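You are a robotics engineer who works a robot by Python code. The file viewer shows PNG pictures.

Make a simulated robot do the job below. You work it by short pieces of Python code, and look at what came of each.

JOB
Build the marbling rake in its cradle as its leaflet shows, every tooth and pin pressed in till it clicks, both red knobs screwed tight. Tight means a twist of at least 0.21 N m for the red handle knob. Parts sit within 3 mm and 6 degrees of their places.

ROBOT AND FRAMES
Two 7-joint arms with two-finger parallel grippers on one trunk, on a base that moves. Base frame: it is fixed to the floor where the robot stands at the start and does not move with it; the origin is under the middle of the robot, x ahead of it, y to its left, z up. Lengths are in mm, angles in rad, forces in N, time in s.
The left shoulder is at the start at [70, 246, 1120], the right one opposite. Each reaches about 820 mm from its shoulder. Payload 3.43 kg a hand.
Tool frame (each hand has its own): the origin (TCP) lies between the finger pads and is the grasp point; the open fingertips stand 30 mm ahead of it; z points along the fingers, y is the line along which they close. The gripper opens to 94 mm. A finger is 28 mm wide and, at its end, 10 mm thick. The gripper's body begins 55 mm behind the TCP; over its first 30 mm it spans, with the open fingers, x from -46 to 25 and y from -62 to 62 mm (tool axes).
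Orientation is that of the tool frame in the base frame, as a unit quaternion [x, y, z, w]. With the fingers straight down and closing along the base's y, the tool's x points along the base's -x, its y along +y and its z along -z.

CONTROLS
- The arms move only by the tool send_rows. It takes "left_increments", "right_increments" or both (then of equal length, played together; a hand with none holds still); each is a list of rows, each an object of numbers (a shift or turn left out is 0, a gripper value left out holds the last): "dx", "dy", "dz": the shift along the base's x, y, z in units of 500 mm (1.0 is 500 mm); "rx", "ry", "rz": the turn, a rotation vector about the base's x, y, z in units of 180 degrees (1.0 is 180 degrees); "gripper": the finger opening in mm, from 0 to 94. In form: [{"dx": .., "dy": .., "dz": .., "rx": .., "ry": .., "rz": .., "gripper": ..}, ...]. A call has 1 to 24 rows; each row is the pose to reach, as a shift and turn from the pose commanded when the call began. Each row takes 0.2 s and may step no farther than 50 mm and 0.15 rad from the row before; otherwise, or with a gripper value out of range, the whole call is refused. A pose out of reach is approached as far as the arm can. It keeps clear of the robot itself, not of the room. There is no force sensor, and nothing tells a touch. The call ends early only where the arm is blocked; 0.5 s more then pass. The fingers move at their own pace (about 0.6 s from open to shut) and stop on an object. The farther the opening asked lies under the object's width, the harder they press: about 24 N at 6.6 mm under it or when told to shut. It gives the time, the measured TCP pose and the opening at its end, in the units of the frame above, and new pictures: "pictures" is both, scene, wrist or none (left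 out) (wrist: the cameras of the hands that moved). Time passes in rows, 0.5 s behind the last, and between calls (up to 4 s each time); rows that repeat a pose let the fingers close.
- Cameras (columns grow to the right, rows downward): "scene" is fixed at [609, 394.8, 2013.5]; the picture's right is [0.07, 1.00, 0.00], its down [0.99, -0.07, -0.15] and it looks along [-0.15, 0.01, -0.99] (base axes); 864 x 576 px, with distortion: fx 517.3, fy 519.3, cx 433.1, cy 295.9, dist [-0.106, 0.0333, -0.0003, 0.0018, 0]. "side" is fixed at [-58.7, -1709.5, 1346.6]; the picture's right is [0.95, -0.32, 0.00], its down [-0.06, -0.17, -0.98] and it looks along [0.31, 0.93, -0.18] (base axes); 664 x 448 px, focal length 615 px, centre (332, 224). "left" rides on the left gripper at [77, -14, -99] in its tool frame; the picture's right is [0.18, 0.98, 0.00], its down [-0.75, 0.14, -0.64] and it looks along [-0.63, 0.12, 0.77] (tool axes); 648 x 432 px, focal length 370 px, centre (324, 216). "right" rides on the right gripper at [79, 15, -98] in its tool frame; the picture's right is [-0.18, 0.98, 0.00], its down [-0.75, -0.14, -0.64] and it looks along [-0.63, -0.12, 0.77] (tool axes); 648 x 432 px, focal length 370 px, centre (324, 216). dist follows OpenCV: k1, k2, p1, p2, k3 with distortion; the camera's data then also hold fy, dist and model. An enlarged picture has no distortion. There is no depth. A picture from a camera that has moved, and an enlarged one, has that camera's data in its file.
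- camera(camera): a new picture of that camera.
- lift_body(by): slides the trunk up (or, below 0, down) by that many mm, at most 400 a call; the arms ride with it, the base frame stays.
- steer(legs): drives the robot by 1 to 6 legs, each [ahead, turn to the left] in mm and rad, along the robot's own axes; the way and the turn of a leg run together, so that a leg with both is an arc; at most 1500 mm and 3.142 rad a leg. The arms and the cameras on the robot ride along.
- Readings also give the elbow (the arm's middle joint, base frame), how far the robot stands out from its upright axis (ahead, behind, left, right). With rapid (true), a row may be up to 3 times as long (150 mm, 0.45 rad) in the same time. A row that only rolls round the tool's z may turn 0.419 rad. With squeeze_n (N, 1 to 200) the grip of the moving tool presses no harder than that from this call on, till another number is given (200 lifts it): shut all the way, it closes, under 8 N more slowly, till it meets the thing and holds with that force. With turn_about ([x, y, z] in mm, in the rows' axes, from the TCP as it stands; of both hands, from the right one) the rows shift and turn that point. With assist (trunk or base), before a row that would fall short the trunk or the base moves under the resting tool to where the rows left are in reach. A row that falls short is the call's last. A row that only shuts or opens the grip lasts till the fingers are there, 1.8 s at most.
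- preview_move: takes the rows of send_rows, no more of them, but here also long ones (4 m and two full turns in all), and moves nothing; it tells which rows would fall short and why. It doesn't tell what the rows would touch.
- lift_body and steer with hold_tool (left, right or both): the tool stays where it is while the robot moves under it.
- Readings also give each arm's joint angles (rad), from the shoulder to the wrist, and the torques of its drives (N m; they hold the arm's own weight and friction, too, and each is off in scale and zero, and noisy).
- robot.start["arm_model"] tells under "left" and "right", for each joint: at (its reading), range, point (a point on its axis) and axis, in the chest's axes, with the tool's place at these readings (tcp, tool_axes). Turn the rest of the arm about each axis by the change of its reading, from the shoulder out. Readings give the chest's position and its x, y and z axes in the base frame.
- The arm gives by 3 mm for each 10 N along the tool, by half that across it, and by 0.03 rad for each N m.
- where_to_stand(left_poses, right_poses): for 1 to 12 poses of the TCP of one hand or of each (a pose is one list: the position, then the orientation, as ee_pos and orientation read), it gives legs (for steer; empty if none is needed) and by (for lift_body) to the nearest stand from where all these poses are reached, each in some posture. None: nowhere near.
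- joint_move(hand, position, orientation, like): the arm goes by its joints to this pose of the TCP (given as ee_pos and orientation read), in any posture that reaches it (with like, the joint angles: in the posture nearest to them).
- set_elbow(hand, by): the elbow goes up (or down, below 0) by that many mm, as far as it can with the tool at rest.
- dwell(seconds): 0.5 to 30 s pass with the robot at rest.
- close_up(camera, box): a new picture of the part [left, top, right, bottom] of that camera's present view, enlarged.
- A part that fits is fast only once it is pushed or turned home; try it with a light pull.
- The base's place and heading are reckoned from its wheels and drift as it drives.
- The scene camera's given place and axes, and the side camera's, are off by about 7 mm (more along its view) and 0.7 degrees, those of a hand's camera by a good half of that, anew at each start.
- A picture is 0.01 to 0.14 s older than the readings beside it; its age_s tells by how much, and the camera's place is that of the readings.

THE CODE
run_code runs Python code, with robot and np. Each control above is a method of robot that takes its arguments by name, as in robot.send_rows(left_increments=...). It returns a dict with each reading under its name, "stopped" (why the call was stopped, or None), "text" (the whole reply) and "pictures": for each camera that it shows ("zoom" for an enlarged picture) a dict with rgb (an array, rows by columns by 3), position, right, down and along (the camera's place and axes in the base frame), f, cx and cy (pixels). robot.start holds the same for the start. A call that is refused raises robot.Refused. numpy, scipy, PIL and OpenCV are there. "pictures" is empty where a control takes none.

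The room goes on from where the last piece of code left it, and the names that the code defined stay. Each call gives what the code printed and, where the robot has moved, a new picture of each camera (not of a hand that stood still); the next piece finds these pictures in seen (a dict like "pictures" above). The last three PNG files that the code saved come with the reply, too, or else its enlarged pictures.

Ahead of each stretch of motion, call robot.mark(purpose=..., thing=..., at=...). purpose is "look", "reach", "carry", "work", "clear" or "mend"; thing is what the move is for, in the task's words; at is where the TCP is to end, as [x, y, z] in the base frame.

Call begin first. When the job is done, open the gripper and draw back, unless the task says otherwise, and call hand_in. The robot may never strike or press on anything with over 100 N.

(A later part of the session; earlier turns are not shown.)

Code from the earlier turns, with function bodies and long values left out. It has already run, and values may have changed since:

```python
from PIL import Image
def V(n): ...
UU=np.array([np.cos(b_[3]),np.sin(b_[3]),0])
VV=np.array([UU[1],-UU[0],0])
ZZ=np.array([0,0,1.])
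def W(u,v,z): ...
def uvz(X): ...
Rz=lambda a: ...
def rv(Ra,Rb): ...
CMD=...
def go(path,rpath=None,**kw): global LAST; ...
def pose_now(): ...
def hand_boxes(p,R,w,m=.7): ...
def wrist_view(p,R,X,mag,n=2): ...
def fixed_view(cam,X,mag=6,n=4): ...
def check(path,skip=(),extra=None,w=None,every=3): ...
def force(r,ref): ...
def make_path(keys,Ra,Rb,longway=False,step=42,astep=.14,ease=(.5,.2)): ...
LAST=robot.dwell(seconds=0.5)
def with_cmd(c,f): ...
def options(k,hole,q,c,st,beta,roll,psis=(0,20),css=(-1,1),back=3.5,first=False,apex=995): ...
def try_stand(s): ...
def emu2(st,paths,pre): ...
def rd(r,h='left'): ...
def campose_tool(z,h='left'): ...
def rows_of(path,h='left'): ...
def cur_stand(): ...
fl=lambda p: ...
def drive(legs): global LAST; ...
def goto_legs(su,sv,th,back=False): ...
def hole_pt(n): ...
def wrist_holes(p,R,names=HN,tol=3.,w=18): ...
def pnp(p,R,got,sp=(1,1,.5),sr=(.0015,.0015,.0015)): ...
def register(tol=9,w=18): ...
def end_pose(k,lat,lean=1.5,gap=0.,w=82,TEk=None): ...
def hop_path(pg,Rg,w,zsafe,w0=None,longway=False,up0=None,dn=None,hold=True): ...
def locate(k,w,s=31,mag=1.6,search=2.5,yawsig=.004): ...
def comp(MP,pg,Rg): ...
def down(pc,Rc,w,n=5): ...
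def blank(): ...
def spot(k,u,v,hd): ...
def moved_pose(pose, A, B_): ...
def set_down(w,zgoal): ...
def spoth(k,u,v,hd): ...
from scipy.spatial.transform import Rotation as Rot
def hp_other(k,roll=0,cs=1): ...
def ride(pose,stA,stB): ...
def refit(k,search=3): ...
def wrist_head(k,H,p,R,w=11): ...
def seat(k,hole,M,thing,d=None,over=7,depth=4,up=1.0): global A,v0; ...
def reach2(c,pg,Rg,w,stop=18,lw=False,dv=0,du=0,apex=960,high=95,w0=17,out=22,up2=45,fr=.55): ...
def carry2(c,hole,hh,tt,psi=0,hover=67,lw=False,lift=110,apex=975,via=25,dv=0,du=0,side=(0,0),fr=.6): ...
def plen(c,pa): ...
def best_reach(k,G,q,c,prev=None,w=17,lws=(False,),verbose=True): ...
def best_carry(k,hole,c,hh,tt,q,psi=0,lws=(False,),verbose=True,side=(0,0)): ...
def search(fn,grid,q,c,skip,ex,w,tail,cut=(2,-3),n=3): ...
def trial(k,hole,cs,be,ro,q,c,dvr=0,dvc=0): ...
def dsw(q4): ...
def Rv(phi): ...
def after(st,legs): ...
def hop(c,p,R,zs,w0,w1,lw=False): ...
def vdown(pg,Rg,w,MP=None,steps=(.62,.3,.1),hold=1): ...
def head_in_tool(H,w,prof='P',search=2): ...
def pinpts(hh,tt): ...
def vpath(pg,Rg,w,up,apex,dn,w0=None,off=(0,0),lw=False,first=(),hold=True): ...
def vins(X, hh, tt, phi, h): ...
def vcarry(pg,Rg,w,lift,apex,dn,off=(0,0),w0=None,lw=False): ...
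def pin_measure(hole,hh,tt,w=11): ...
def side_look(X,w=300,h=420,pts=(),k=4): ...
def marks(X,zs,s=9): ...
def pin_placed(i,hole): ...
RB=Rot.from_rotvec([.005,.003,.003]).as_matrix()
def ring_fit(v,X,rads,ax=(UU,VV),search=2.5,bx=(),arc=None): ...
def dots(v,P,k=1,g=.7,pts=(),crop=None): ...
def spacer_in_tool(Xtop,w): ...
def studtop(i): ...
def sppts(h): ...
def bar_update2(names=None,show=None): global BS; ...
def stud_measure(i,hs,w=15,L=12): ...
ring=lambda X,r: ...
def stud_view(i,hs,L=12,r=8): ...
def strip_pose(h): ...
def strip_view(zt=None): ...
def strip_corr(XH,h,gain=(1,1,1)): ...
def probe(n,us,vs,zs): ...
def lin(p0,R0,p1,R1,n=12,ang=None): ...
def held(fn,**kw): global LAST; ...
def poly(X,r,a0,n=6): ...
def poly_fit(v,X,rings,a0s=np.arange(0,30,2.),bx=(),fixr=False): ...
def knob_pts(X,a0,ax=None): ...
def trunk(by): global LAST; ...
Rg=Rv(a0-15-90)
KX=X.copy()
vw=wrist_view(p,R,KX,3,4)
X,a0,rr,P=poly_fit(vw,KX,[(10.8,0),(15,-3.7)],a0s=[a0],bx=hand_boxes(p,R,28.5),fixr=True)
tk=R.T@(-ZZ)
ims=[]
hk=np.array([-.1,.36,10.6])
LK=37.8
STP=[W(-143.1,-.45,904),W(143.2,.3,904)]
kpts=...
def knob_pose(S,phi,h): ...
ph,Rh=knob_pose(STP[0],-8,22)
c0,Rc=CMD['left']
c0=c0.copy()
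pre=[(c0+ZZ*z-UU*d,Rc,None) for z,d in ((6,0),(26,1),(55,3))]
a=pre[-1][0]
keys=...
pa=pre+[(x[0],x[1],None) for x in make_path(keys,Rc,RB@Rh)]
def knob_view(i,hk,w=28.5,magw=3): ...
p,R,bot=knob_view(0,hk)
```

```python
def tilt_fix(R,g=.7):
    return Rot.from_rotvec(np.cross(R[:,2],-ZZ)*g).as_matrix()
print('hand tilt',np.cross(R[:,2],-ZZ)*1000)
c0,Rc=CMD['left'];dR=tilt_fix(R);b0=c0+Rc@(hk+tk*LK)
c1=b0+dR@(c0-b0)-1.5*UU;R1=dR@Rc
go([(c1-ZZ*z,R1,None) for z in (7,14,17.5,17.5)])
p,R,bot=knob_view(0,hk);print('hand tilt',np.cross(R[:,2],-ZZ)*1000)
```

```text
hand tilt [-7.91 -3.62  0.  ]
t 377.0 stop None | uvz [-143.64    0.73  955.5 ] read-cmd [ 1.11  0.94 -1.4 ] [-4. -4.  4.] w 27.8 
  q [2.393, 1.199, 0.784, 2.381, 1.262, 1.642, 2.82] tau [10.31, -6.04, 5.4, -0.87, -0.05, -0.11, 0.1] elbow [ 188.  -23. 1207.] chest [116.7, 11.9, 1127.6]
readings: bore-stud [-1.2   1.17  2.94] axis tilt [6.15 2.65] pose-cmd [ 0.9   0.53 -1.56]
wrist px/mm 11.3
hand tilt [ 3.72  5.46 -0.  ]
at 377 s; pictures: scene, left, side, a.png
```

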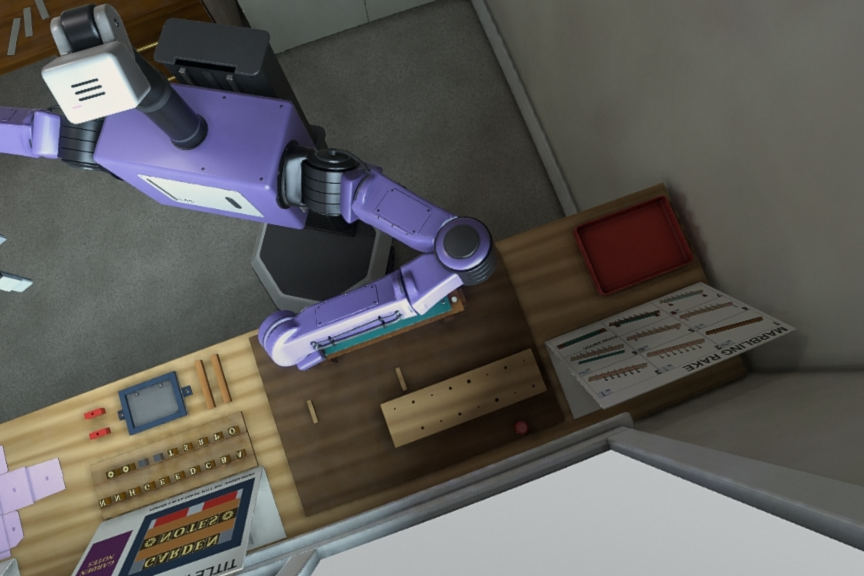

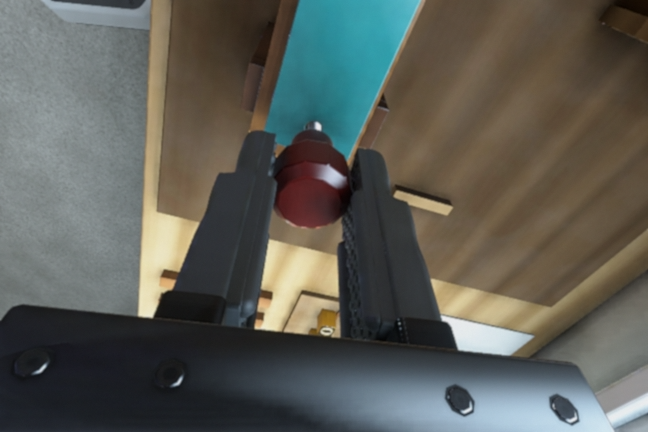

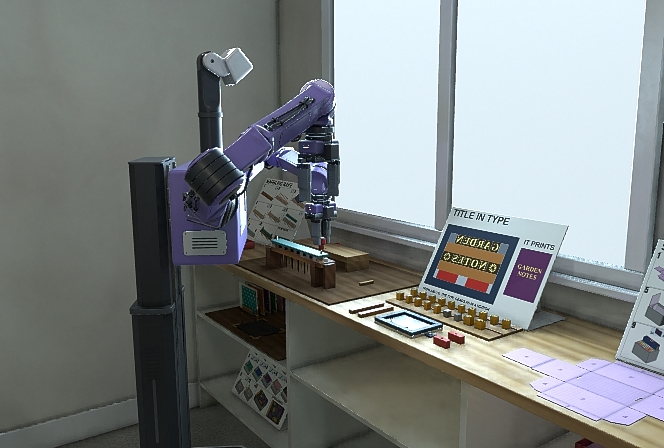

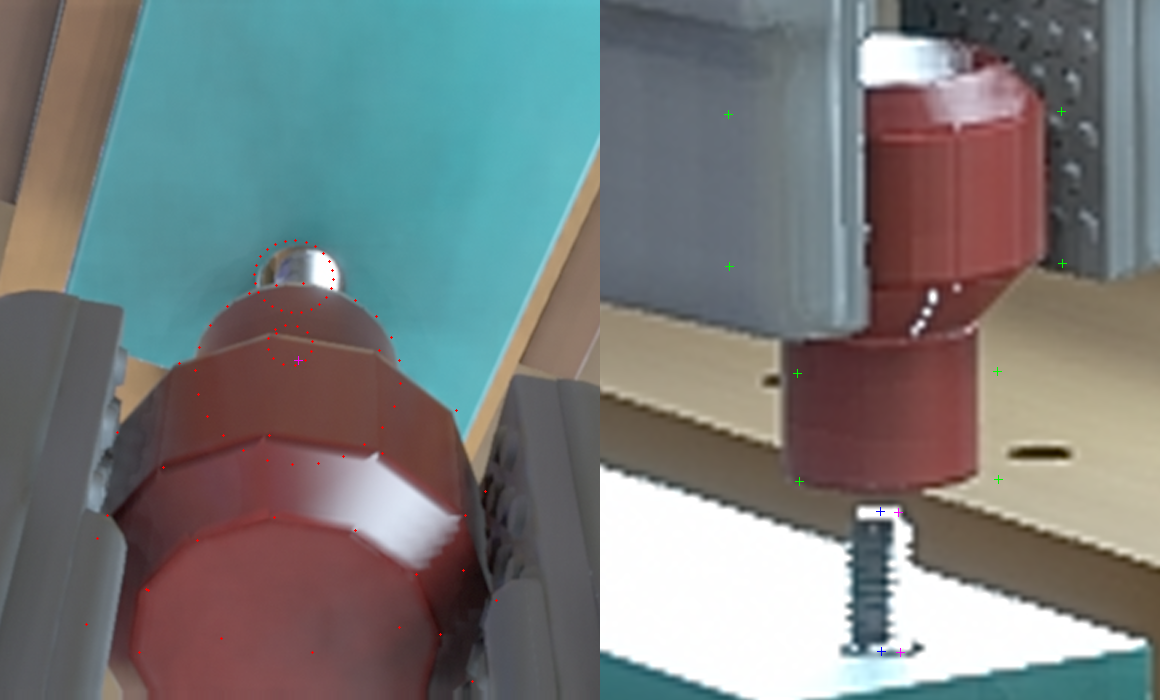

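```python
c0,Rc=CMD['left'];c0=c0.copy();REF=LAST;dd=.5*UU+.25*VV
go([(c0+dd-ZZ*z,Rc,None) for z in (1.5,4,6.5,6.5)])
print('force',force(LAST,REF))
p,R,bot=knob_view(0,hk)
```

```text
t 378.2 stop None | uvz [-142.35    1.64  948.9 ] read-cmd [ 1.52  1.88 -1.5 ] [-3. -3.  4.] w 27.8 
  q [2.381, 1.203, 0.773, 2.379, 1.251, 1.628, 2.824] tau [10.4, -7.33, 5.83, -1.2, -0.07, -0.16, 0.04] elbow [ 189.  -25. 1205.] chest [116.6, 12.0, 1127.6]
force [ 0.2 -0.3 -1.1]
readings: bore-stud [ 0.77  1.81 -3.11] axis tilt [4.58 5.29] pose-cmd [ 0.99  2.02 -1.11]
wrist px/mm 11.6
at 378 s; pictures: scene, left, side, a.png
```

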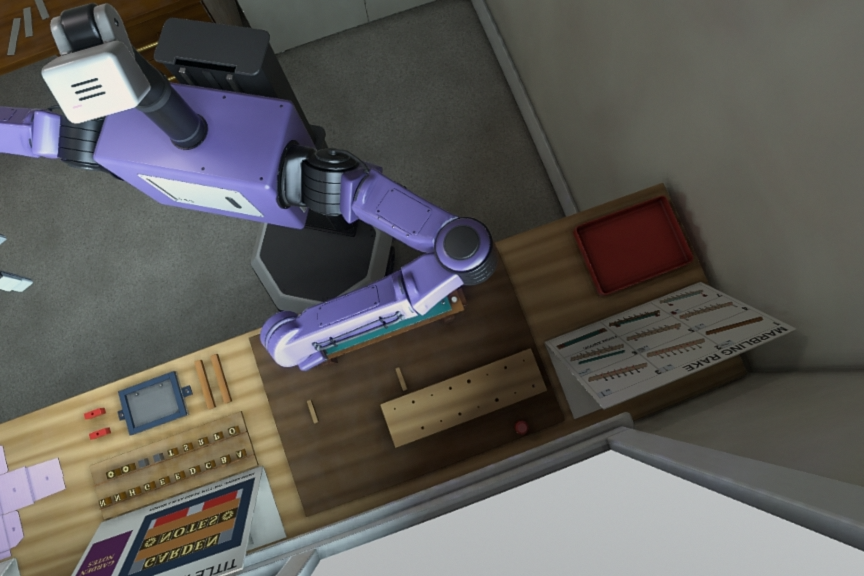

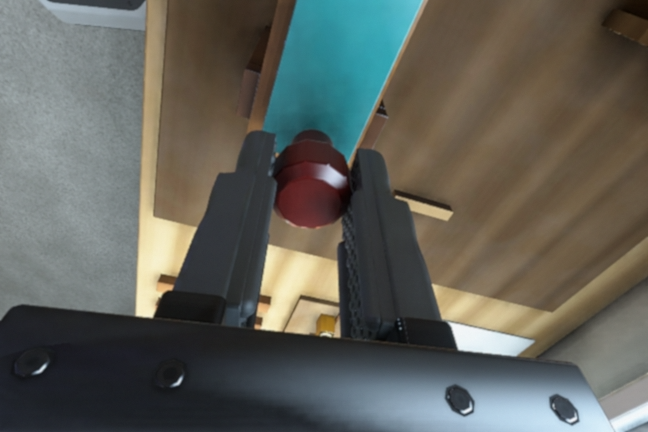

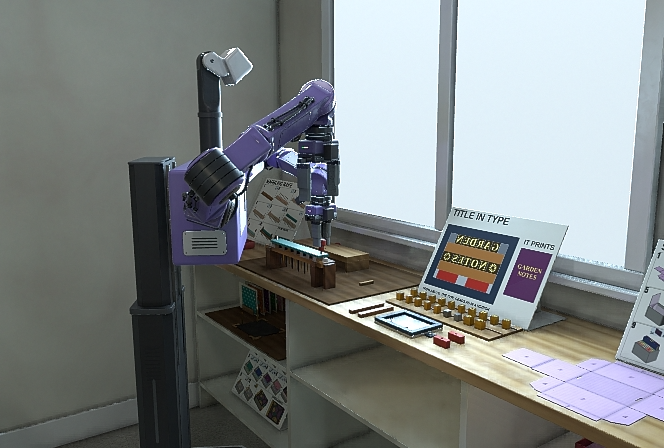

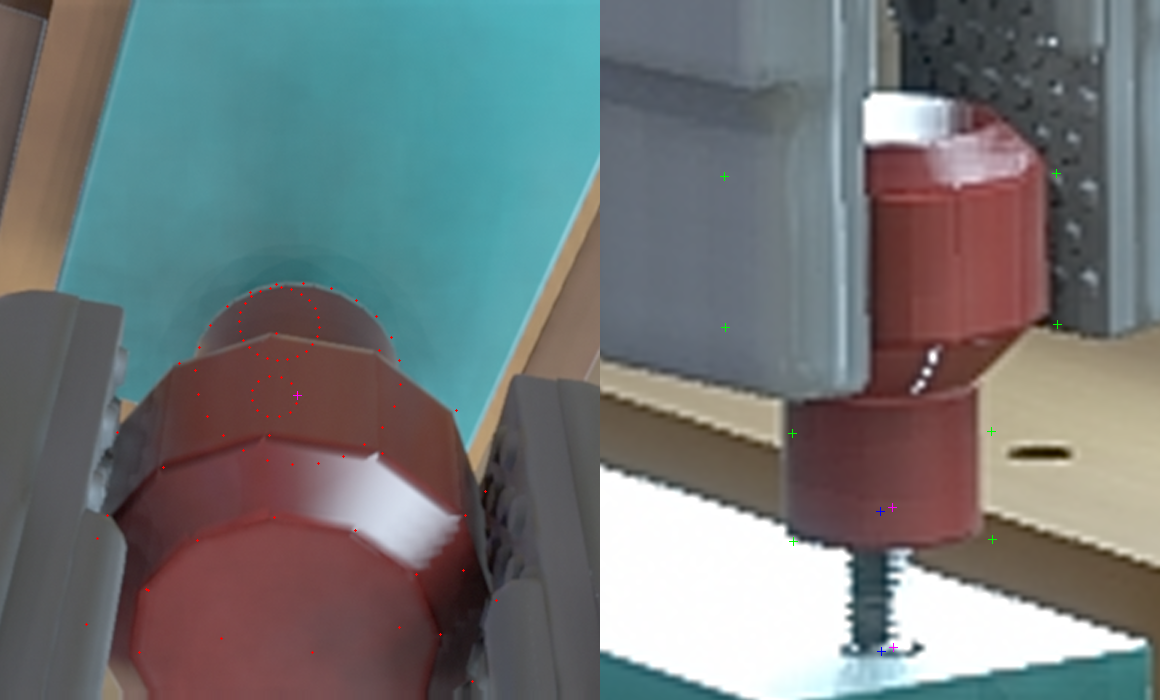

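```python
c0,Rc=CMD['left'];c0=c0.copy();dd=-.3*UU-.2*VV
go([(c0+dd-ZZ*z,Rc,None) for z in (2,4,4)])
print('force',force(LAST,REF))
p,R,bot=knob_view(0,hk)
```

```text
t 378.9 stop None | uvz [-143.19   -0.07  944.8 ] read-cmd [ 0.22  0.93 -1.6 ] [-4. -4.  4.] w 27.8 
  q [2.372, 1.203, 0.768, 2.384, 1.241, 1.616, 2.834] tau [10.25, -5.97, 5.48, -0.64, -0.06, -0.11, 0.08] elbow [ 189.  -23. 1205.] chest [116.7, 12.0, 1127.6]
force [ 0.2  0.1 -0.1]
readings: bore-stud [-0.15  0.81 -7.6 ] axis tilt [5.97 4.24] pose-cmd [ 0.33  1.24 -1.6 ]
wrist px/mm 11.9
at 379 s; pictures: scene, left, side, a.png
```

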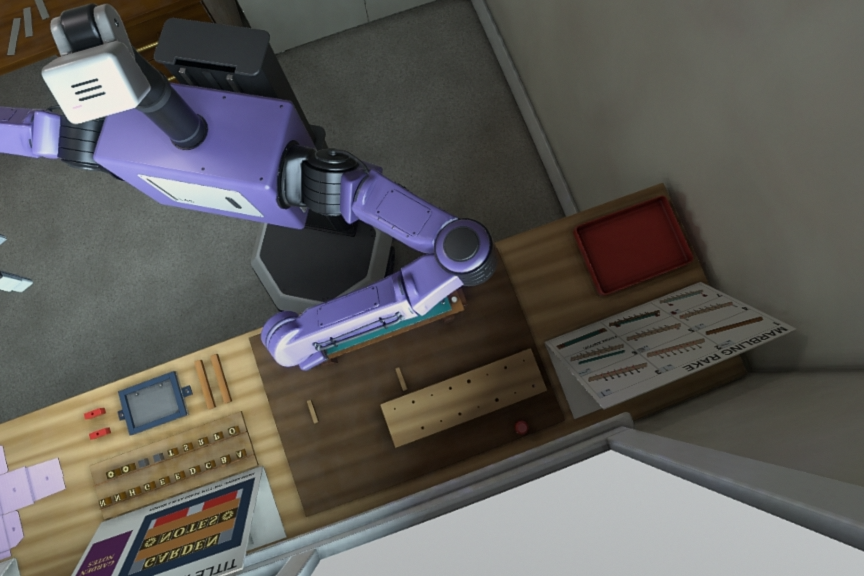

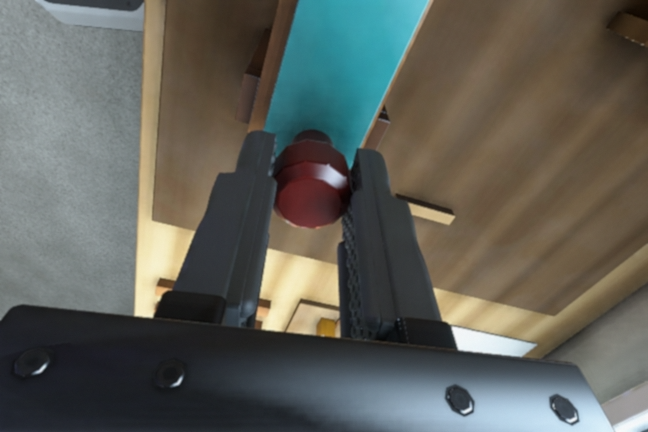

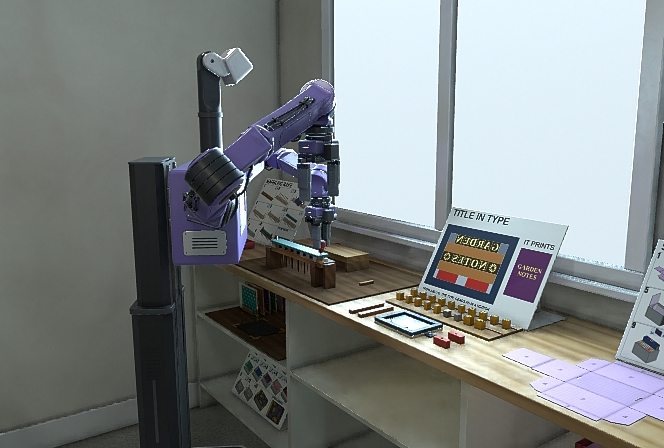

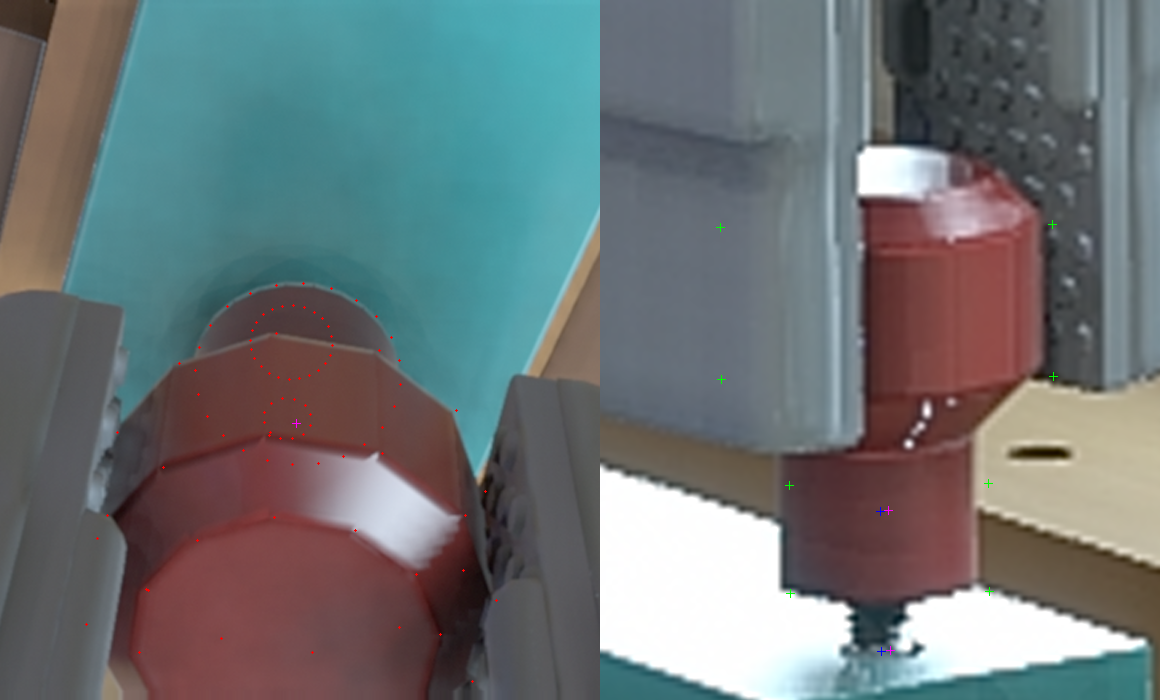

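```python
c0,Rc=CMD['left'];c0=c0.copy();dd=.1*UU+.15*VV
go([(c0+dd-ZZ*z,Rc,None) for z in (2,4,4)])
print('force',force(LAST,REF))
p,R,bot=knob_view(0,hk)
```

```text
t 379.6 stop None | uvz [-141.88    0.43  942.3 ] read-cmd [ 0.21  2.19 -0.1 ] [-4. -7.  4.] w 27.8 
  q [2.367, 1.201, 0.766, 2.384, 1.237, 1.611, 2.838] tau [9.07, -7.25, 4.83, -0.7, 0.19, -0.16, 0.06] elbow [ 189.  -22. 1200.] chest [116.3, 11.9, 1127.7]
force [1.  0.6 2.6]
readings: bore-stud [ 0.43  1.5  -9.09] axis tilt [5.82 1.93] pose-cmd [0.61 1.82 0.91]
wrist px/mm 12.0
at 380 s; pictures: scene, side, a.png
```

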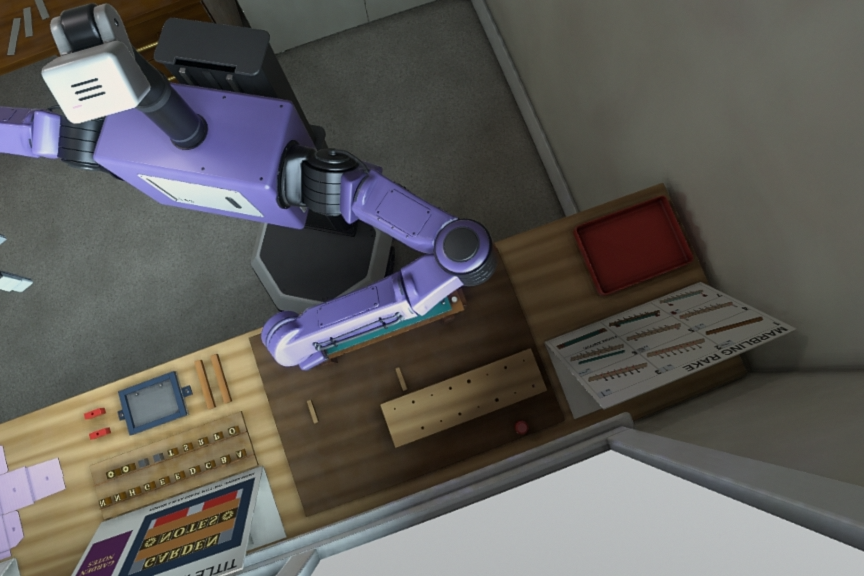

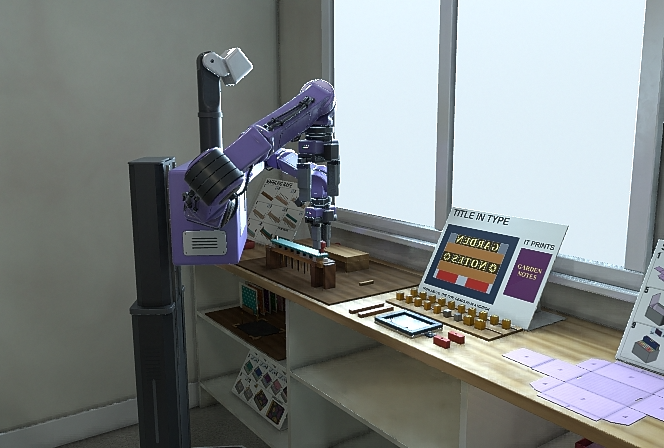

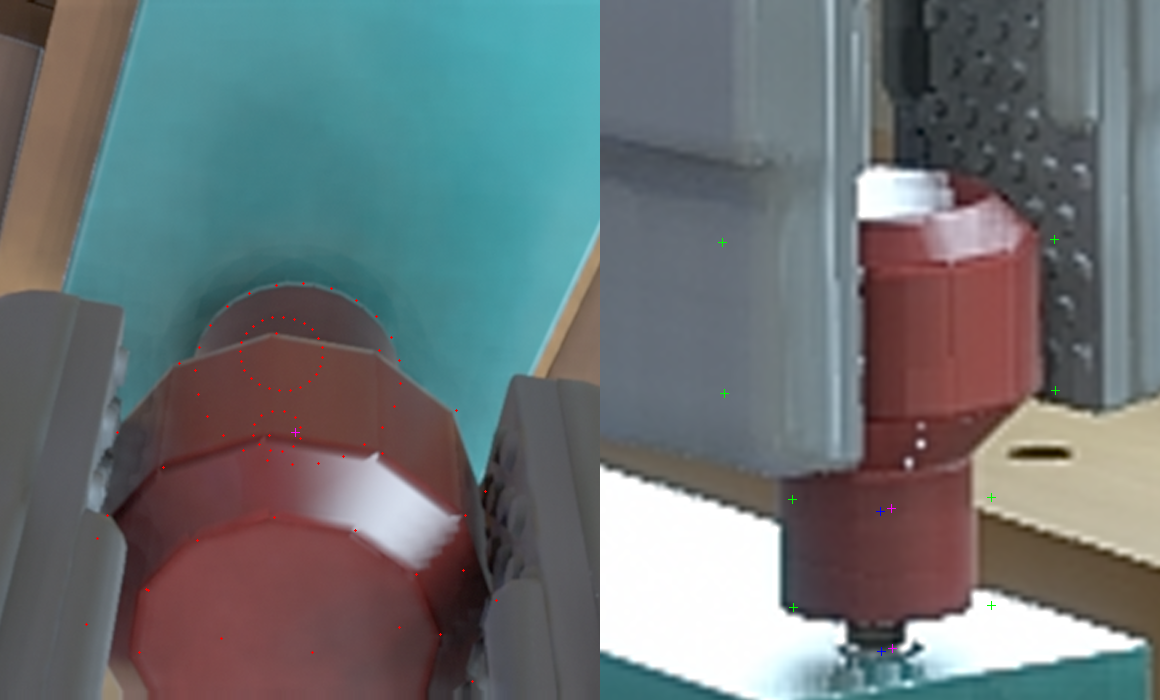

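```python
def roll(ang,dz=0,g=None,step=.39,hold=0,dxy=0,**kw):
    c0,Rc=CMD['left'];c0=c0.copy();n=int(np.ceil(abs(ang)/step-1e-9))
    pa=[(c0+(dxy-ZZ*dz)*k/n,Rc@Rz(ang*k/n),g) for k in range(1,n+1)];pa+=[pa[-1]]*hold
    return go(pa,**kw)
def gap_view(i,name='a.png'):
    S=STP[i];vs=fixed_view('side',S+ZZ*3);B_=dots(vs,None,6,.75,[(S,(0,0,255)),(S-ZZ*13,(0,0,255))]+[(x,(0,255,0)) for x,_ in marks(S,(-13,-12,-11,-10,-9,-8),11)],(S+ZZ*5,700,600))
    return B_
G0=gap_view(0);Z0=pose_now()[0][2]
robot.mark(purpose='work',thing='screw the red knob onto the right stud',at=fl(CMD['left'][0]-ZZ*4))
roll(2.09,dz=1.0)
p,R=pose_now();print('force',force(LAST,REF),'dz',p[2]-Z0,'q7 torque',LAST['left_joint torques'][6])
Image.fromarray(np.hstack([G0,gap_view(0)])).save('a.png')
```

```text
t 381.5 stop None | uvz [-141.48    0.13  941.9 ] read-cmd [-0.19  2.49  0.5 ] [-1.  2.  6.] w 27.8 
  q [2.478, 1.143, 0.642, 2.375, 1.318, 1.532, 0.764] tau [8.87, -8.02, 4.3, -1.11, -0.24, -0.64, 0.01] elbow [ 181.  -26. 1221.] chest [115.7, 12.6, 1127.4]
force [ 2.2 -1.7  6.6] dz -0.8459307110574628 q7 torque 0.01
at 381 s; pictures: scene, left, side, a.png
```

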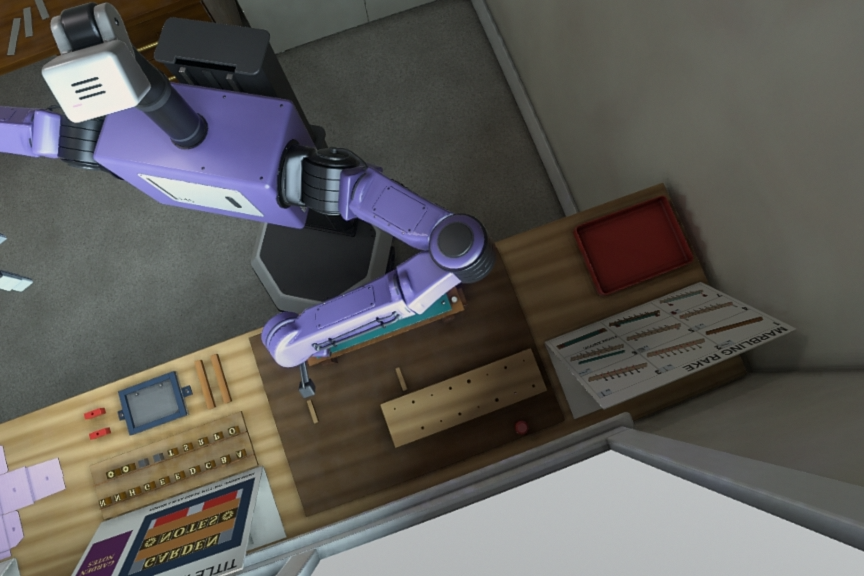

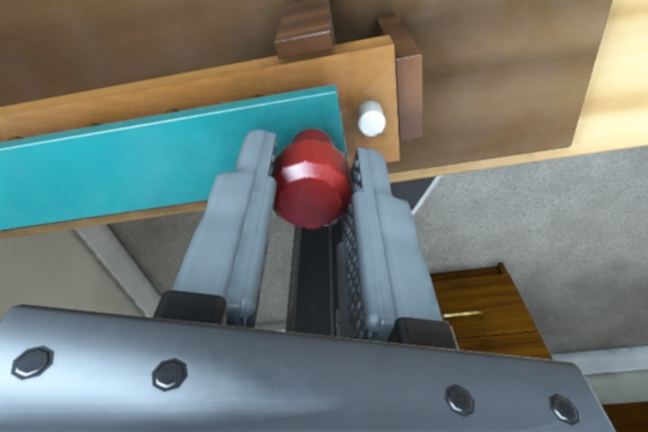

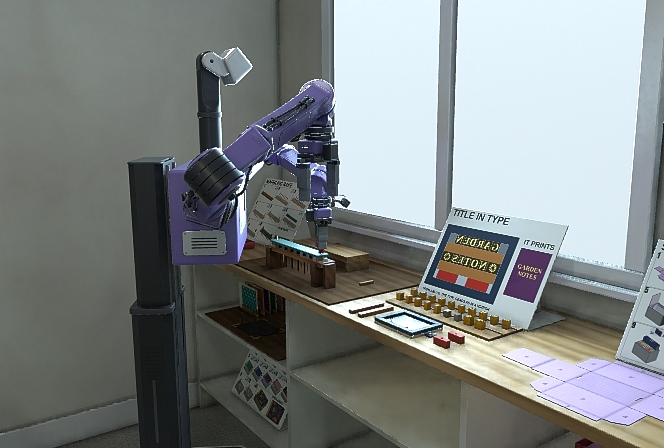

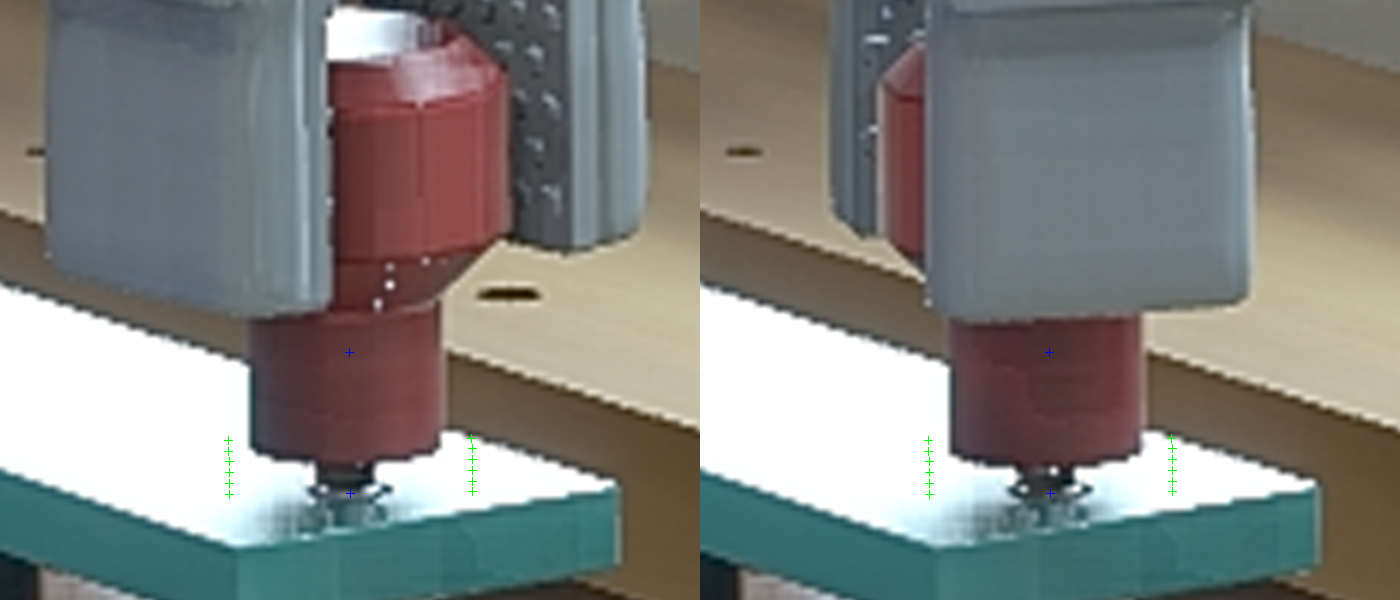

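```python
G0=gap_view(0);Z0=pose_now()[0][2]
roll(3.60,dz=.6)
p,R=pose_now();print('force',force(LAST,REF),'dz',p[2]-Z0,'q7 torque',LAST['left_joint torques'][6],LAST["left joints allow a turn about the tool's z of"])
Image.fromarray(np.hstack([G0,gap_view(0)])).save('a.png')
```

```text
t 384.1 stop None | uvz [-143.12    0.37  942.5 ] read-cmd [0.51 0.99 1.7 ] [ 1. -5.  7.] w 27.8 
  q [2.627, 1.035, 0.482, 2.382, 1.435, 1.391, -2.801] tau [8.14, -7.83, 3.35, 0.08, 0.49, 0.02, 0.03] elbow [ 173.  -31. 1256.] chest [116.2, 10.6, 1128.9]
force [0.4 1.8 6.8] dz 0.09390485014364458 q7 torque 0.03 [0.175, -5.76]
at 384 s; pictures: scene, left, side, a.png
```

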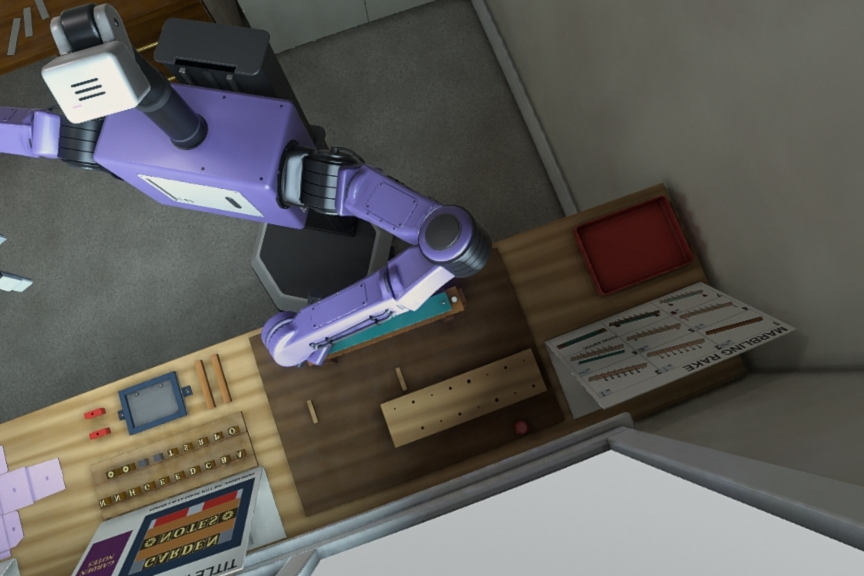

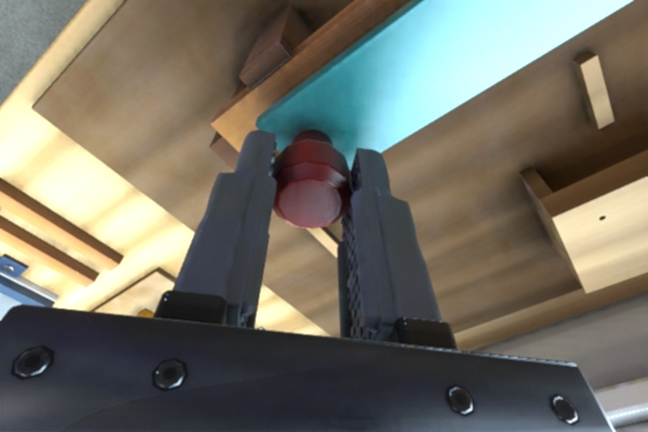

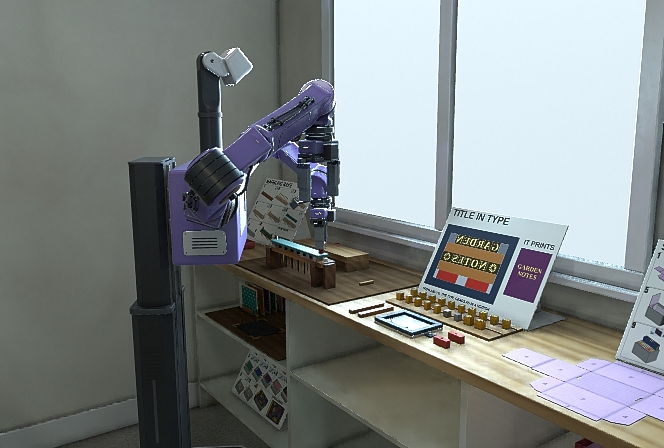

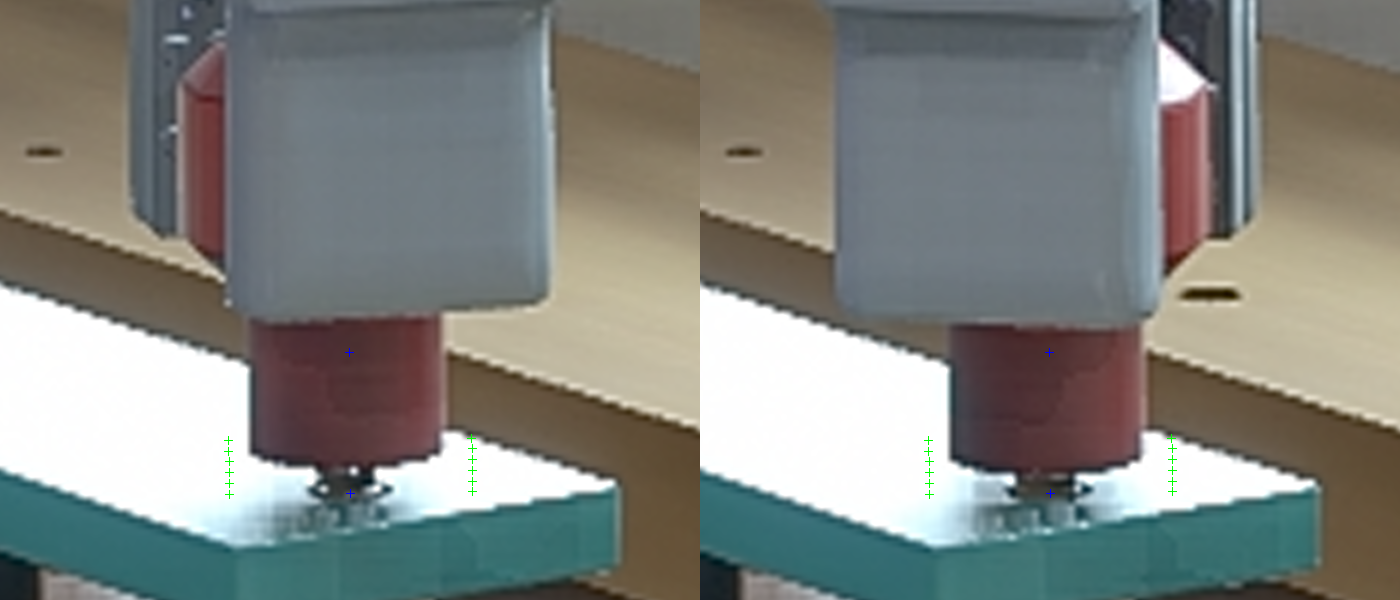

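```python
c0,Rc=CMD['left'];c0=c0.copy()
def back(ang,dz=0,g=38,dxy=0):
    c0,Rc=CMD['left'];c0=c0.copy();n=int(np.ceil(abs(ang)/.412))
    return go([(c0,Rc,g)]+[(c0+(dxy+ZZ*dz)*k/n,Rc@Rz(-ang*k/n),g) for k in range(1,n+1)])
back(5.70,dz=1.0)
def cap_in_hand(i,zt,w=38):
    p,R=pose_now();X=STP[i].copy();X[2]=zt;vw=wrist_view(p,R,X,3,4);ph=np.degrees(np.arctan2(R[:,0]@VV,R[:,0]@UU))
    X,a0,rr,P=poly_fit(vw,X,[(10.8,0),(15,-3.9)],a0s=[(ph+15)%30-5,(ph+15)%30+5],bx=hand_boxes(p,R,w),fixr=True)
    print('cap',uvz(X),'in tool',R.T@(X-p),'flat error',(a0-ph)%30-15,'tilt',np.cross(R[:,2],-ZZ)*1000)
    return p,R,X,dots(vw,P[::2],1.4,.55,(),(X,700,600))
p,R,X,A=cap_in_hand(0,891+3.4+37.8)
Image.fromarray(np.hstack([A,gap_view(0)])).save('a.png')
```

```text
t 388.0 stop None | uvz [-142.06   -0.36  941.5 ] read-cmd [-0.49  1.8  -0.3 ] [ 2. -6.  1.] w 37.6 
  q [2.367, 1.196, 0.757, 2.388, 1.234, 1.602, 2.854] tau [10.39, -5.93, 5.58, -0.81, 0.08, 0.01, 0.08] elbow [ 189.  -22. 1204.] chest [116.5, 10.7, 1128.9]
cap [-142.72    0.2   932.2 ] in tool [-0.86  0.95  8.45] flat error -3.390452597451258 tilt [-1.38  5.93  0.  ]
at 388 s; pictures: scene, left, side, a.png
```

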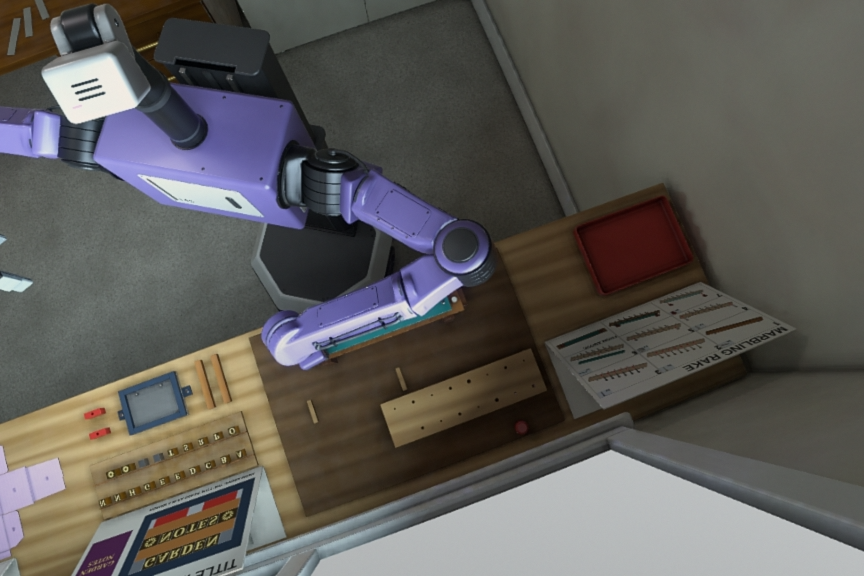

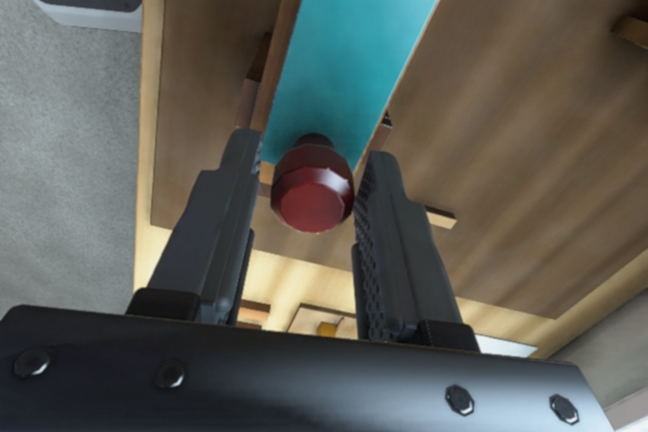

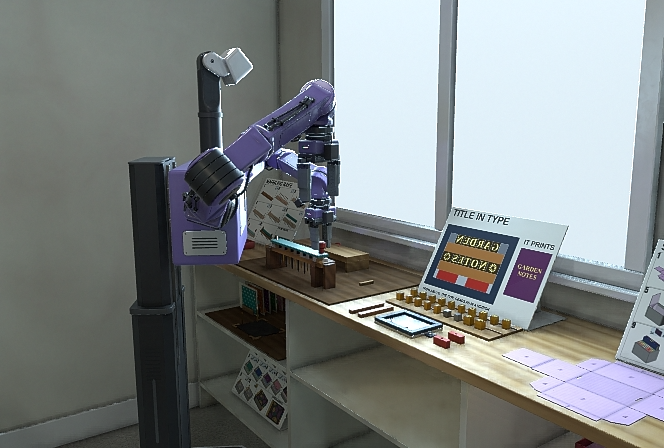

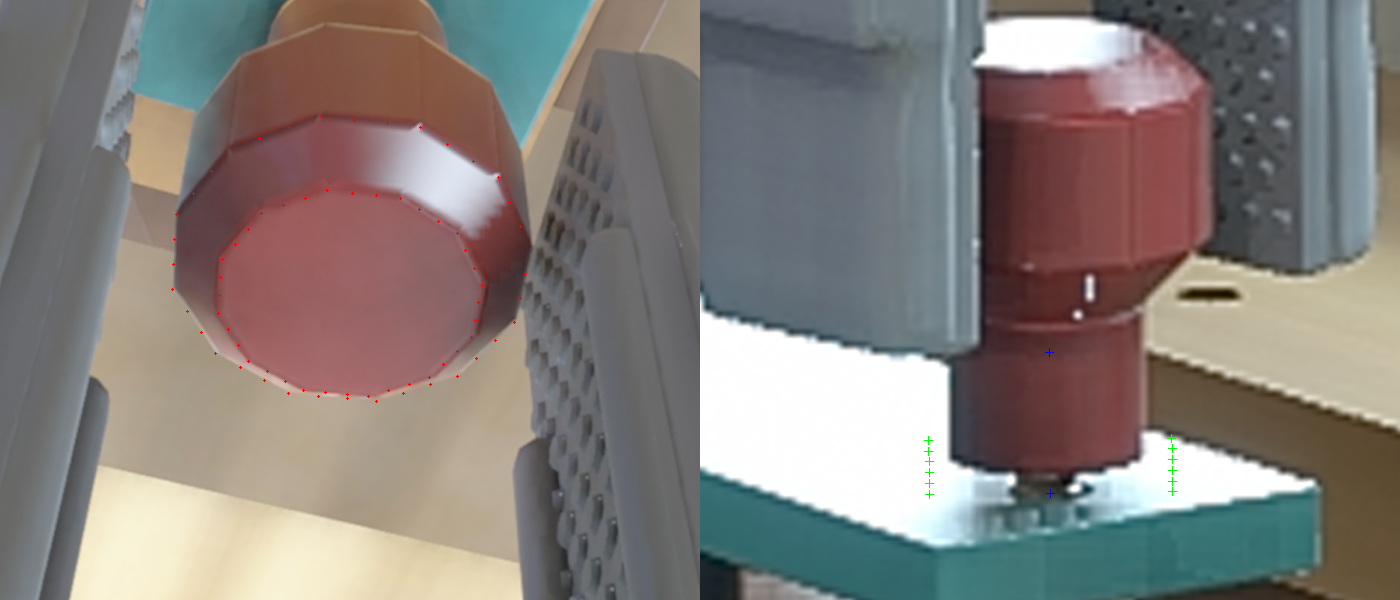

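```python
def stroke(ang,dz,g=25,dxy=0,step=.412):
    c0,Rc=CMD['left'];c0=c0.copy()+dxy;n=int(np.ceil(abs(ang)/step))
    return go([(c0,Rc,g)]+[(c0-ZZ*dz*k/n,Rc@Rz(ang*k/n),g) for k in range(1,n+1)])
G0=gap_view(0);REF=LAST
d=R@np.array([-.5,.45,0]);d[2]=0
stroke(5.76,1.2,25,d)
print('force',force(LAST,REF),'q7 torque',LAST['left_joint torques'][6],LAST["left joints allow a turn about the tool's z of"])
Image.fromarray(np.hstack([G0,gap_view(0)])).save('a.png')
```

```text
t 391.9 stop None | uvz [-142.96    0.21  940.2 ] read-cmd [-0.31  1.35 -0.4 ] [-0. -2.  3.] w 28.3 
  q [2.621, 1.028, 0.476, 2.379, 1.438, 1.375, -2.861] tau [10.38, -8.03, 5.35, -1.57, 0.08, -0.09, 0.04] elbow [ 171.  -32. 1254.] chest [116.5, 10.8, 1128.9]
force [-0.1 -0.8  0.6] q7 torque 0.04 [0.0, -5.934]
at 392 s; pictures: scene, left, side, a.png
```

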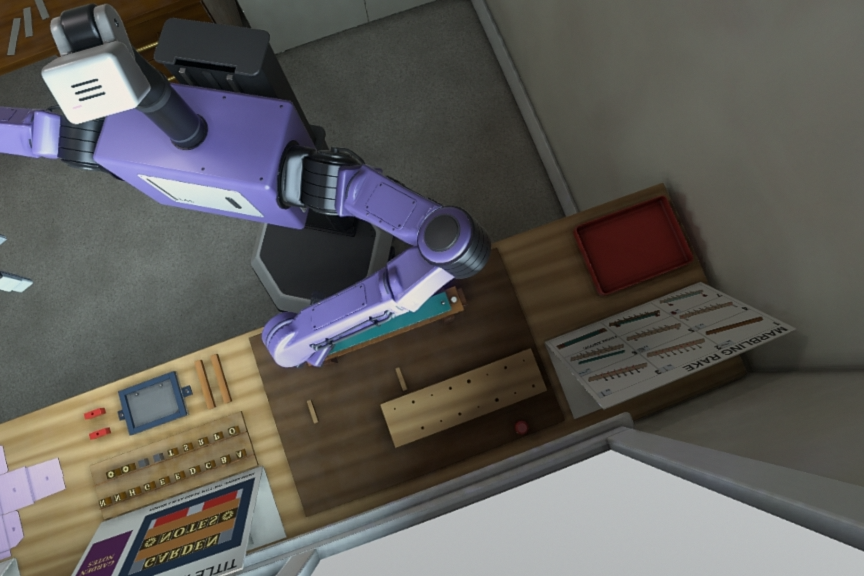

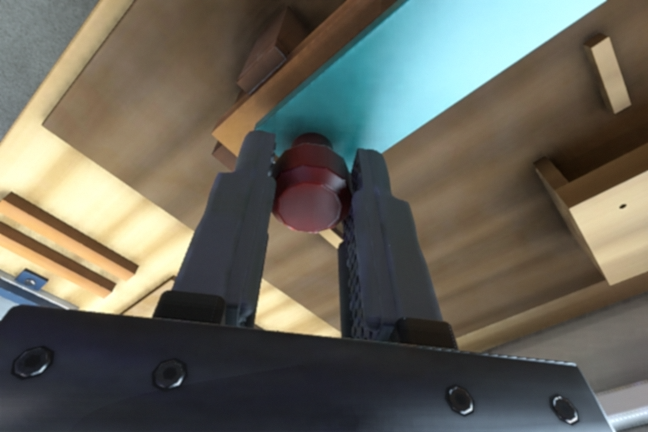

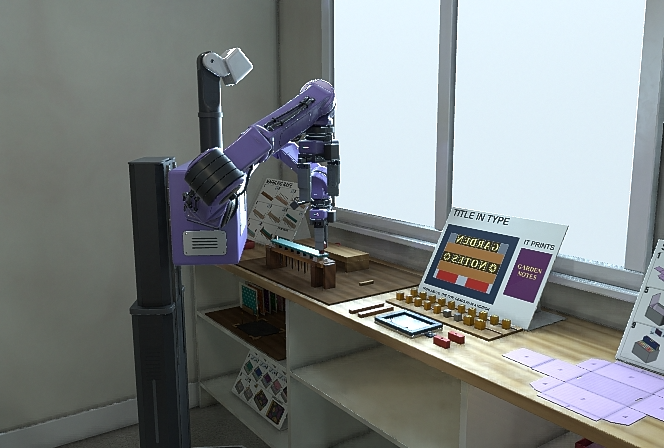

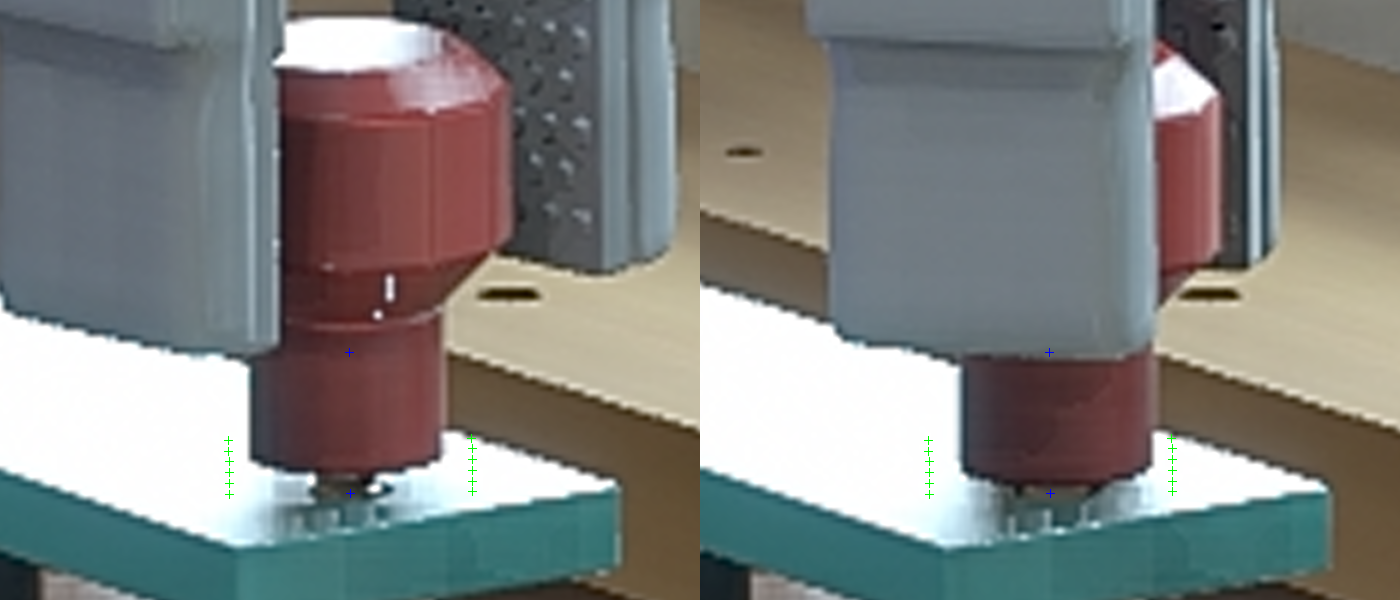

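```python
G0=gap_view(0)
back(5.76,dz=0);REF=LAST
stroke(5.76,1.2,25)
print('force',force(LAST,REF),'q7 torque',LAST['left_joint torques'][6],LAST["left joints allow a turn about the tool's z of"])
Image.fromarray(np.hstack([G0,gap_view(0)])).save('a.png')
```

```text
t 395.8 stop None | uvz [-142.49    0.03  940.4 ] read-cmd [-0.61  1.75 -0.2 ] [-1. -2.  4.] w 38.0 
  q [2.368, 1.192, 0.75, 2.381, 1.243, 1.595, 2.854] tau [10.5, -6.05, 5.55, -0.99, 0.03, -0.07, 0.08] elbow [ 185.  -19. 1203.] chest [116.5, 10.7, 1128.9]
t 399.7 stop None | uvz [-142.55    0.23  939.3 ] read-cmd [-0.41  1.75 -0.1 ] [ 2. -1.  3.] w 28.1 
  q [2.618, 1.021, 0.475, 2.379, 1.442, 1.368, -2.855] tau [10.67, -7.61, 5.13, -1.06, 0.16, -0.58, 0.02] elbow [ 166.  -33. 1258.] chest [116.8, 12.8, 1127.8]
force [ 2.6 -0.6  3.2] q7 torque 0.02 [0.175, -5.934]
at 400 s; pictures: scene, side, a.png
```

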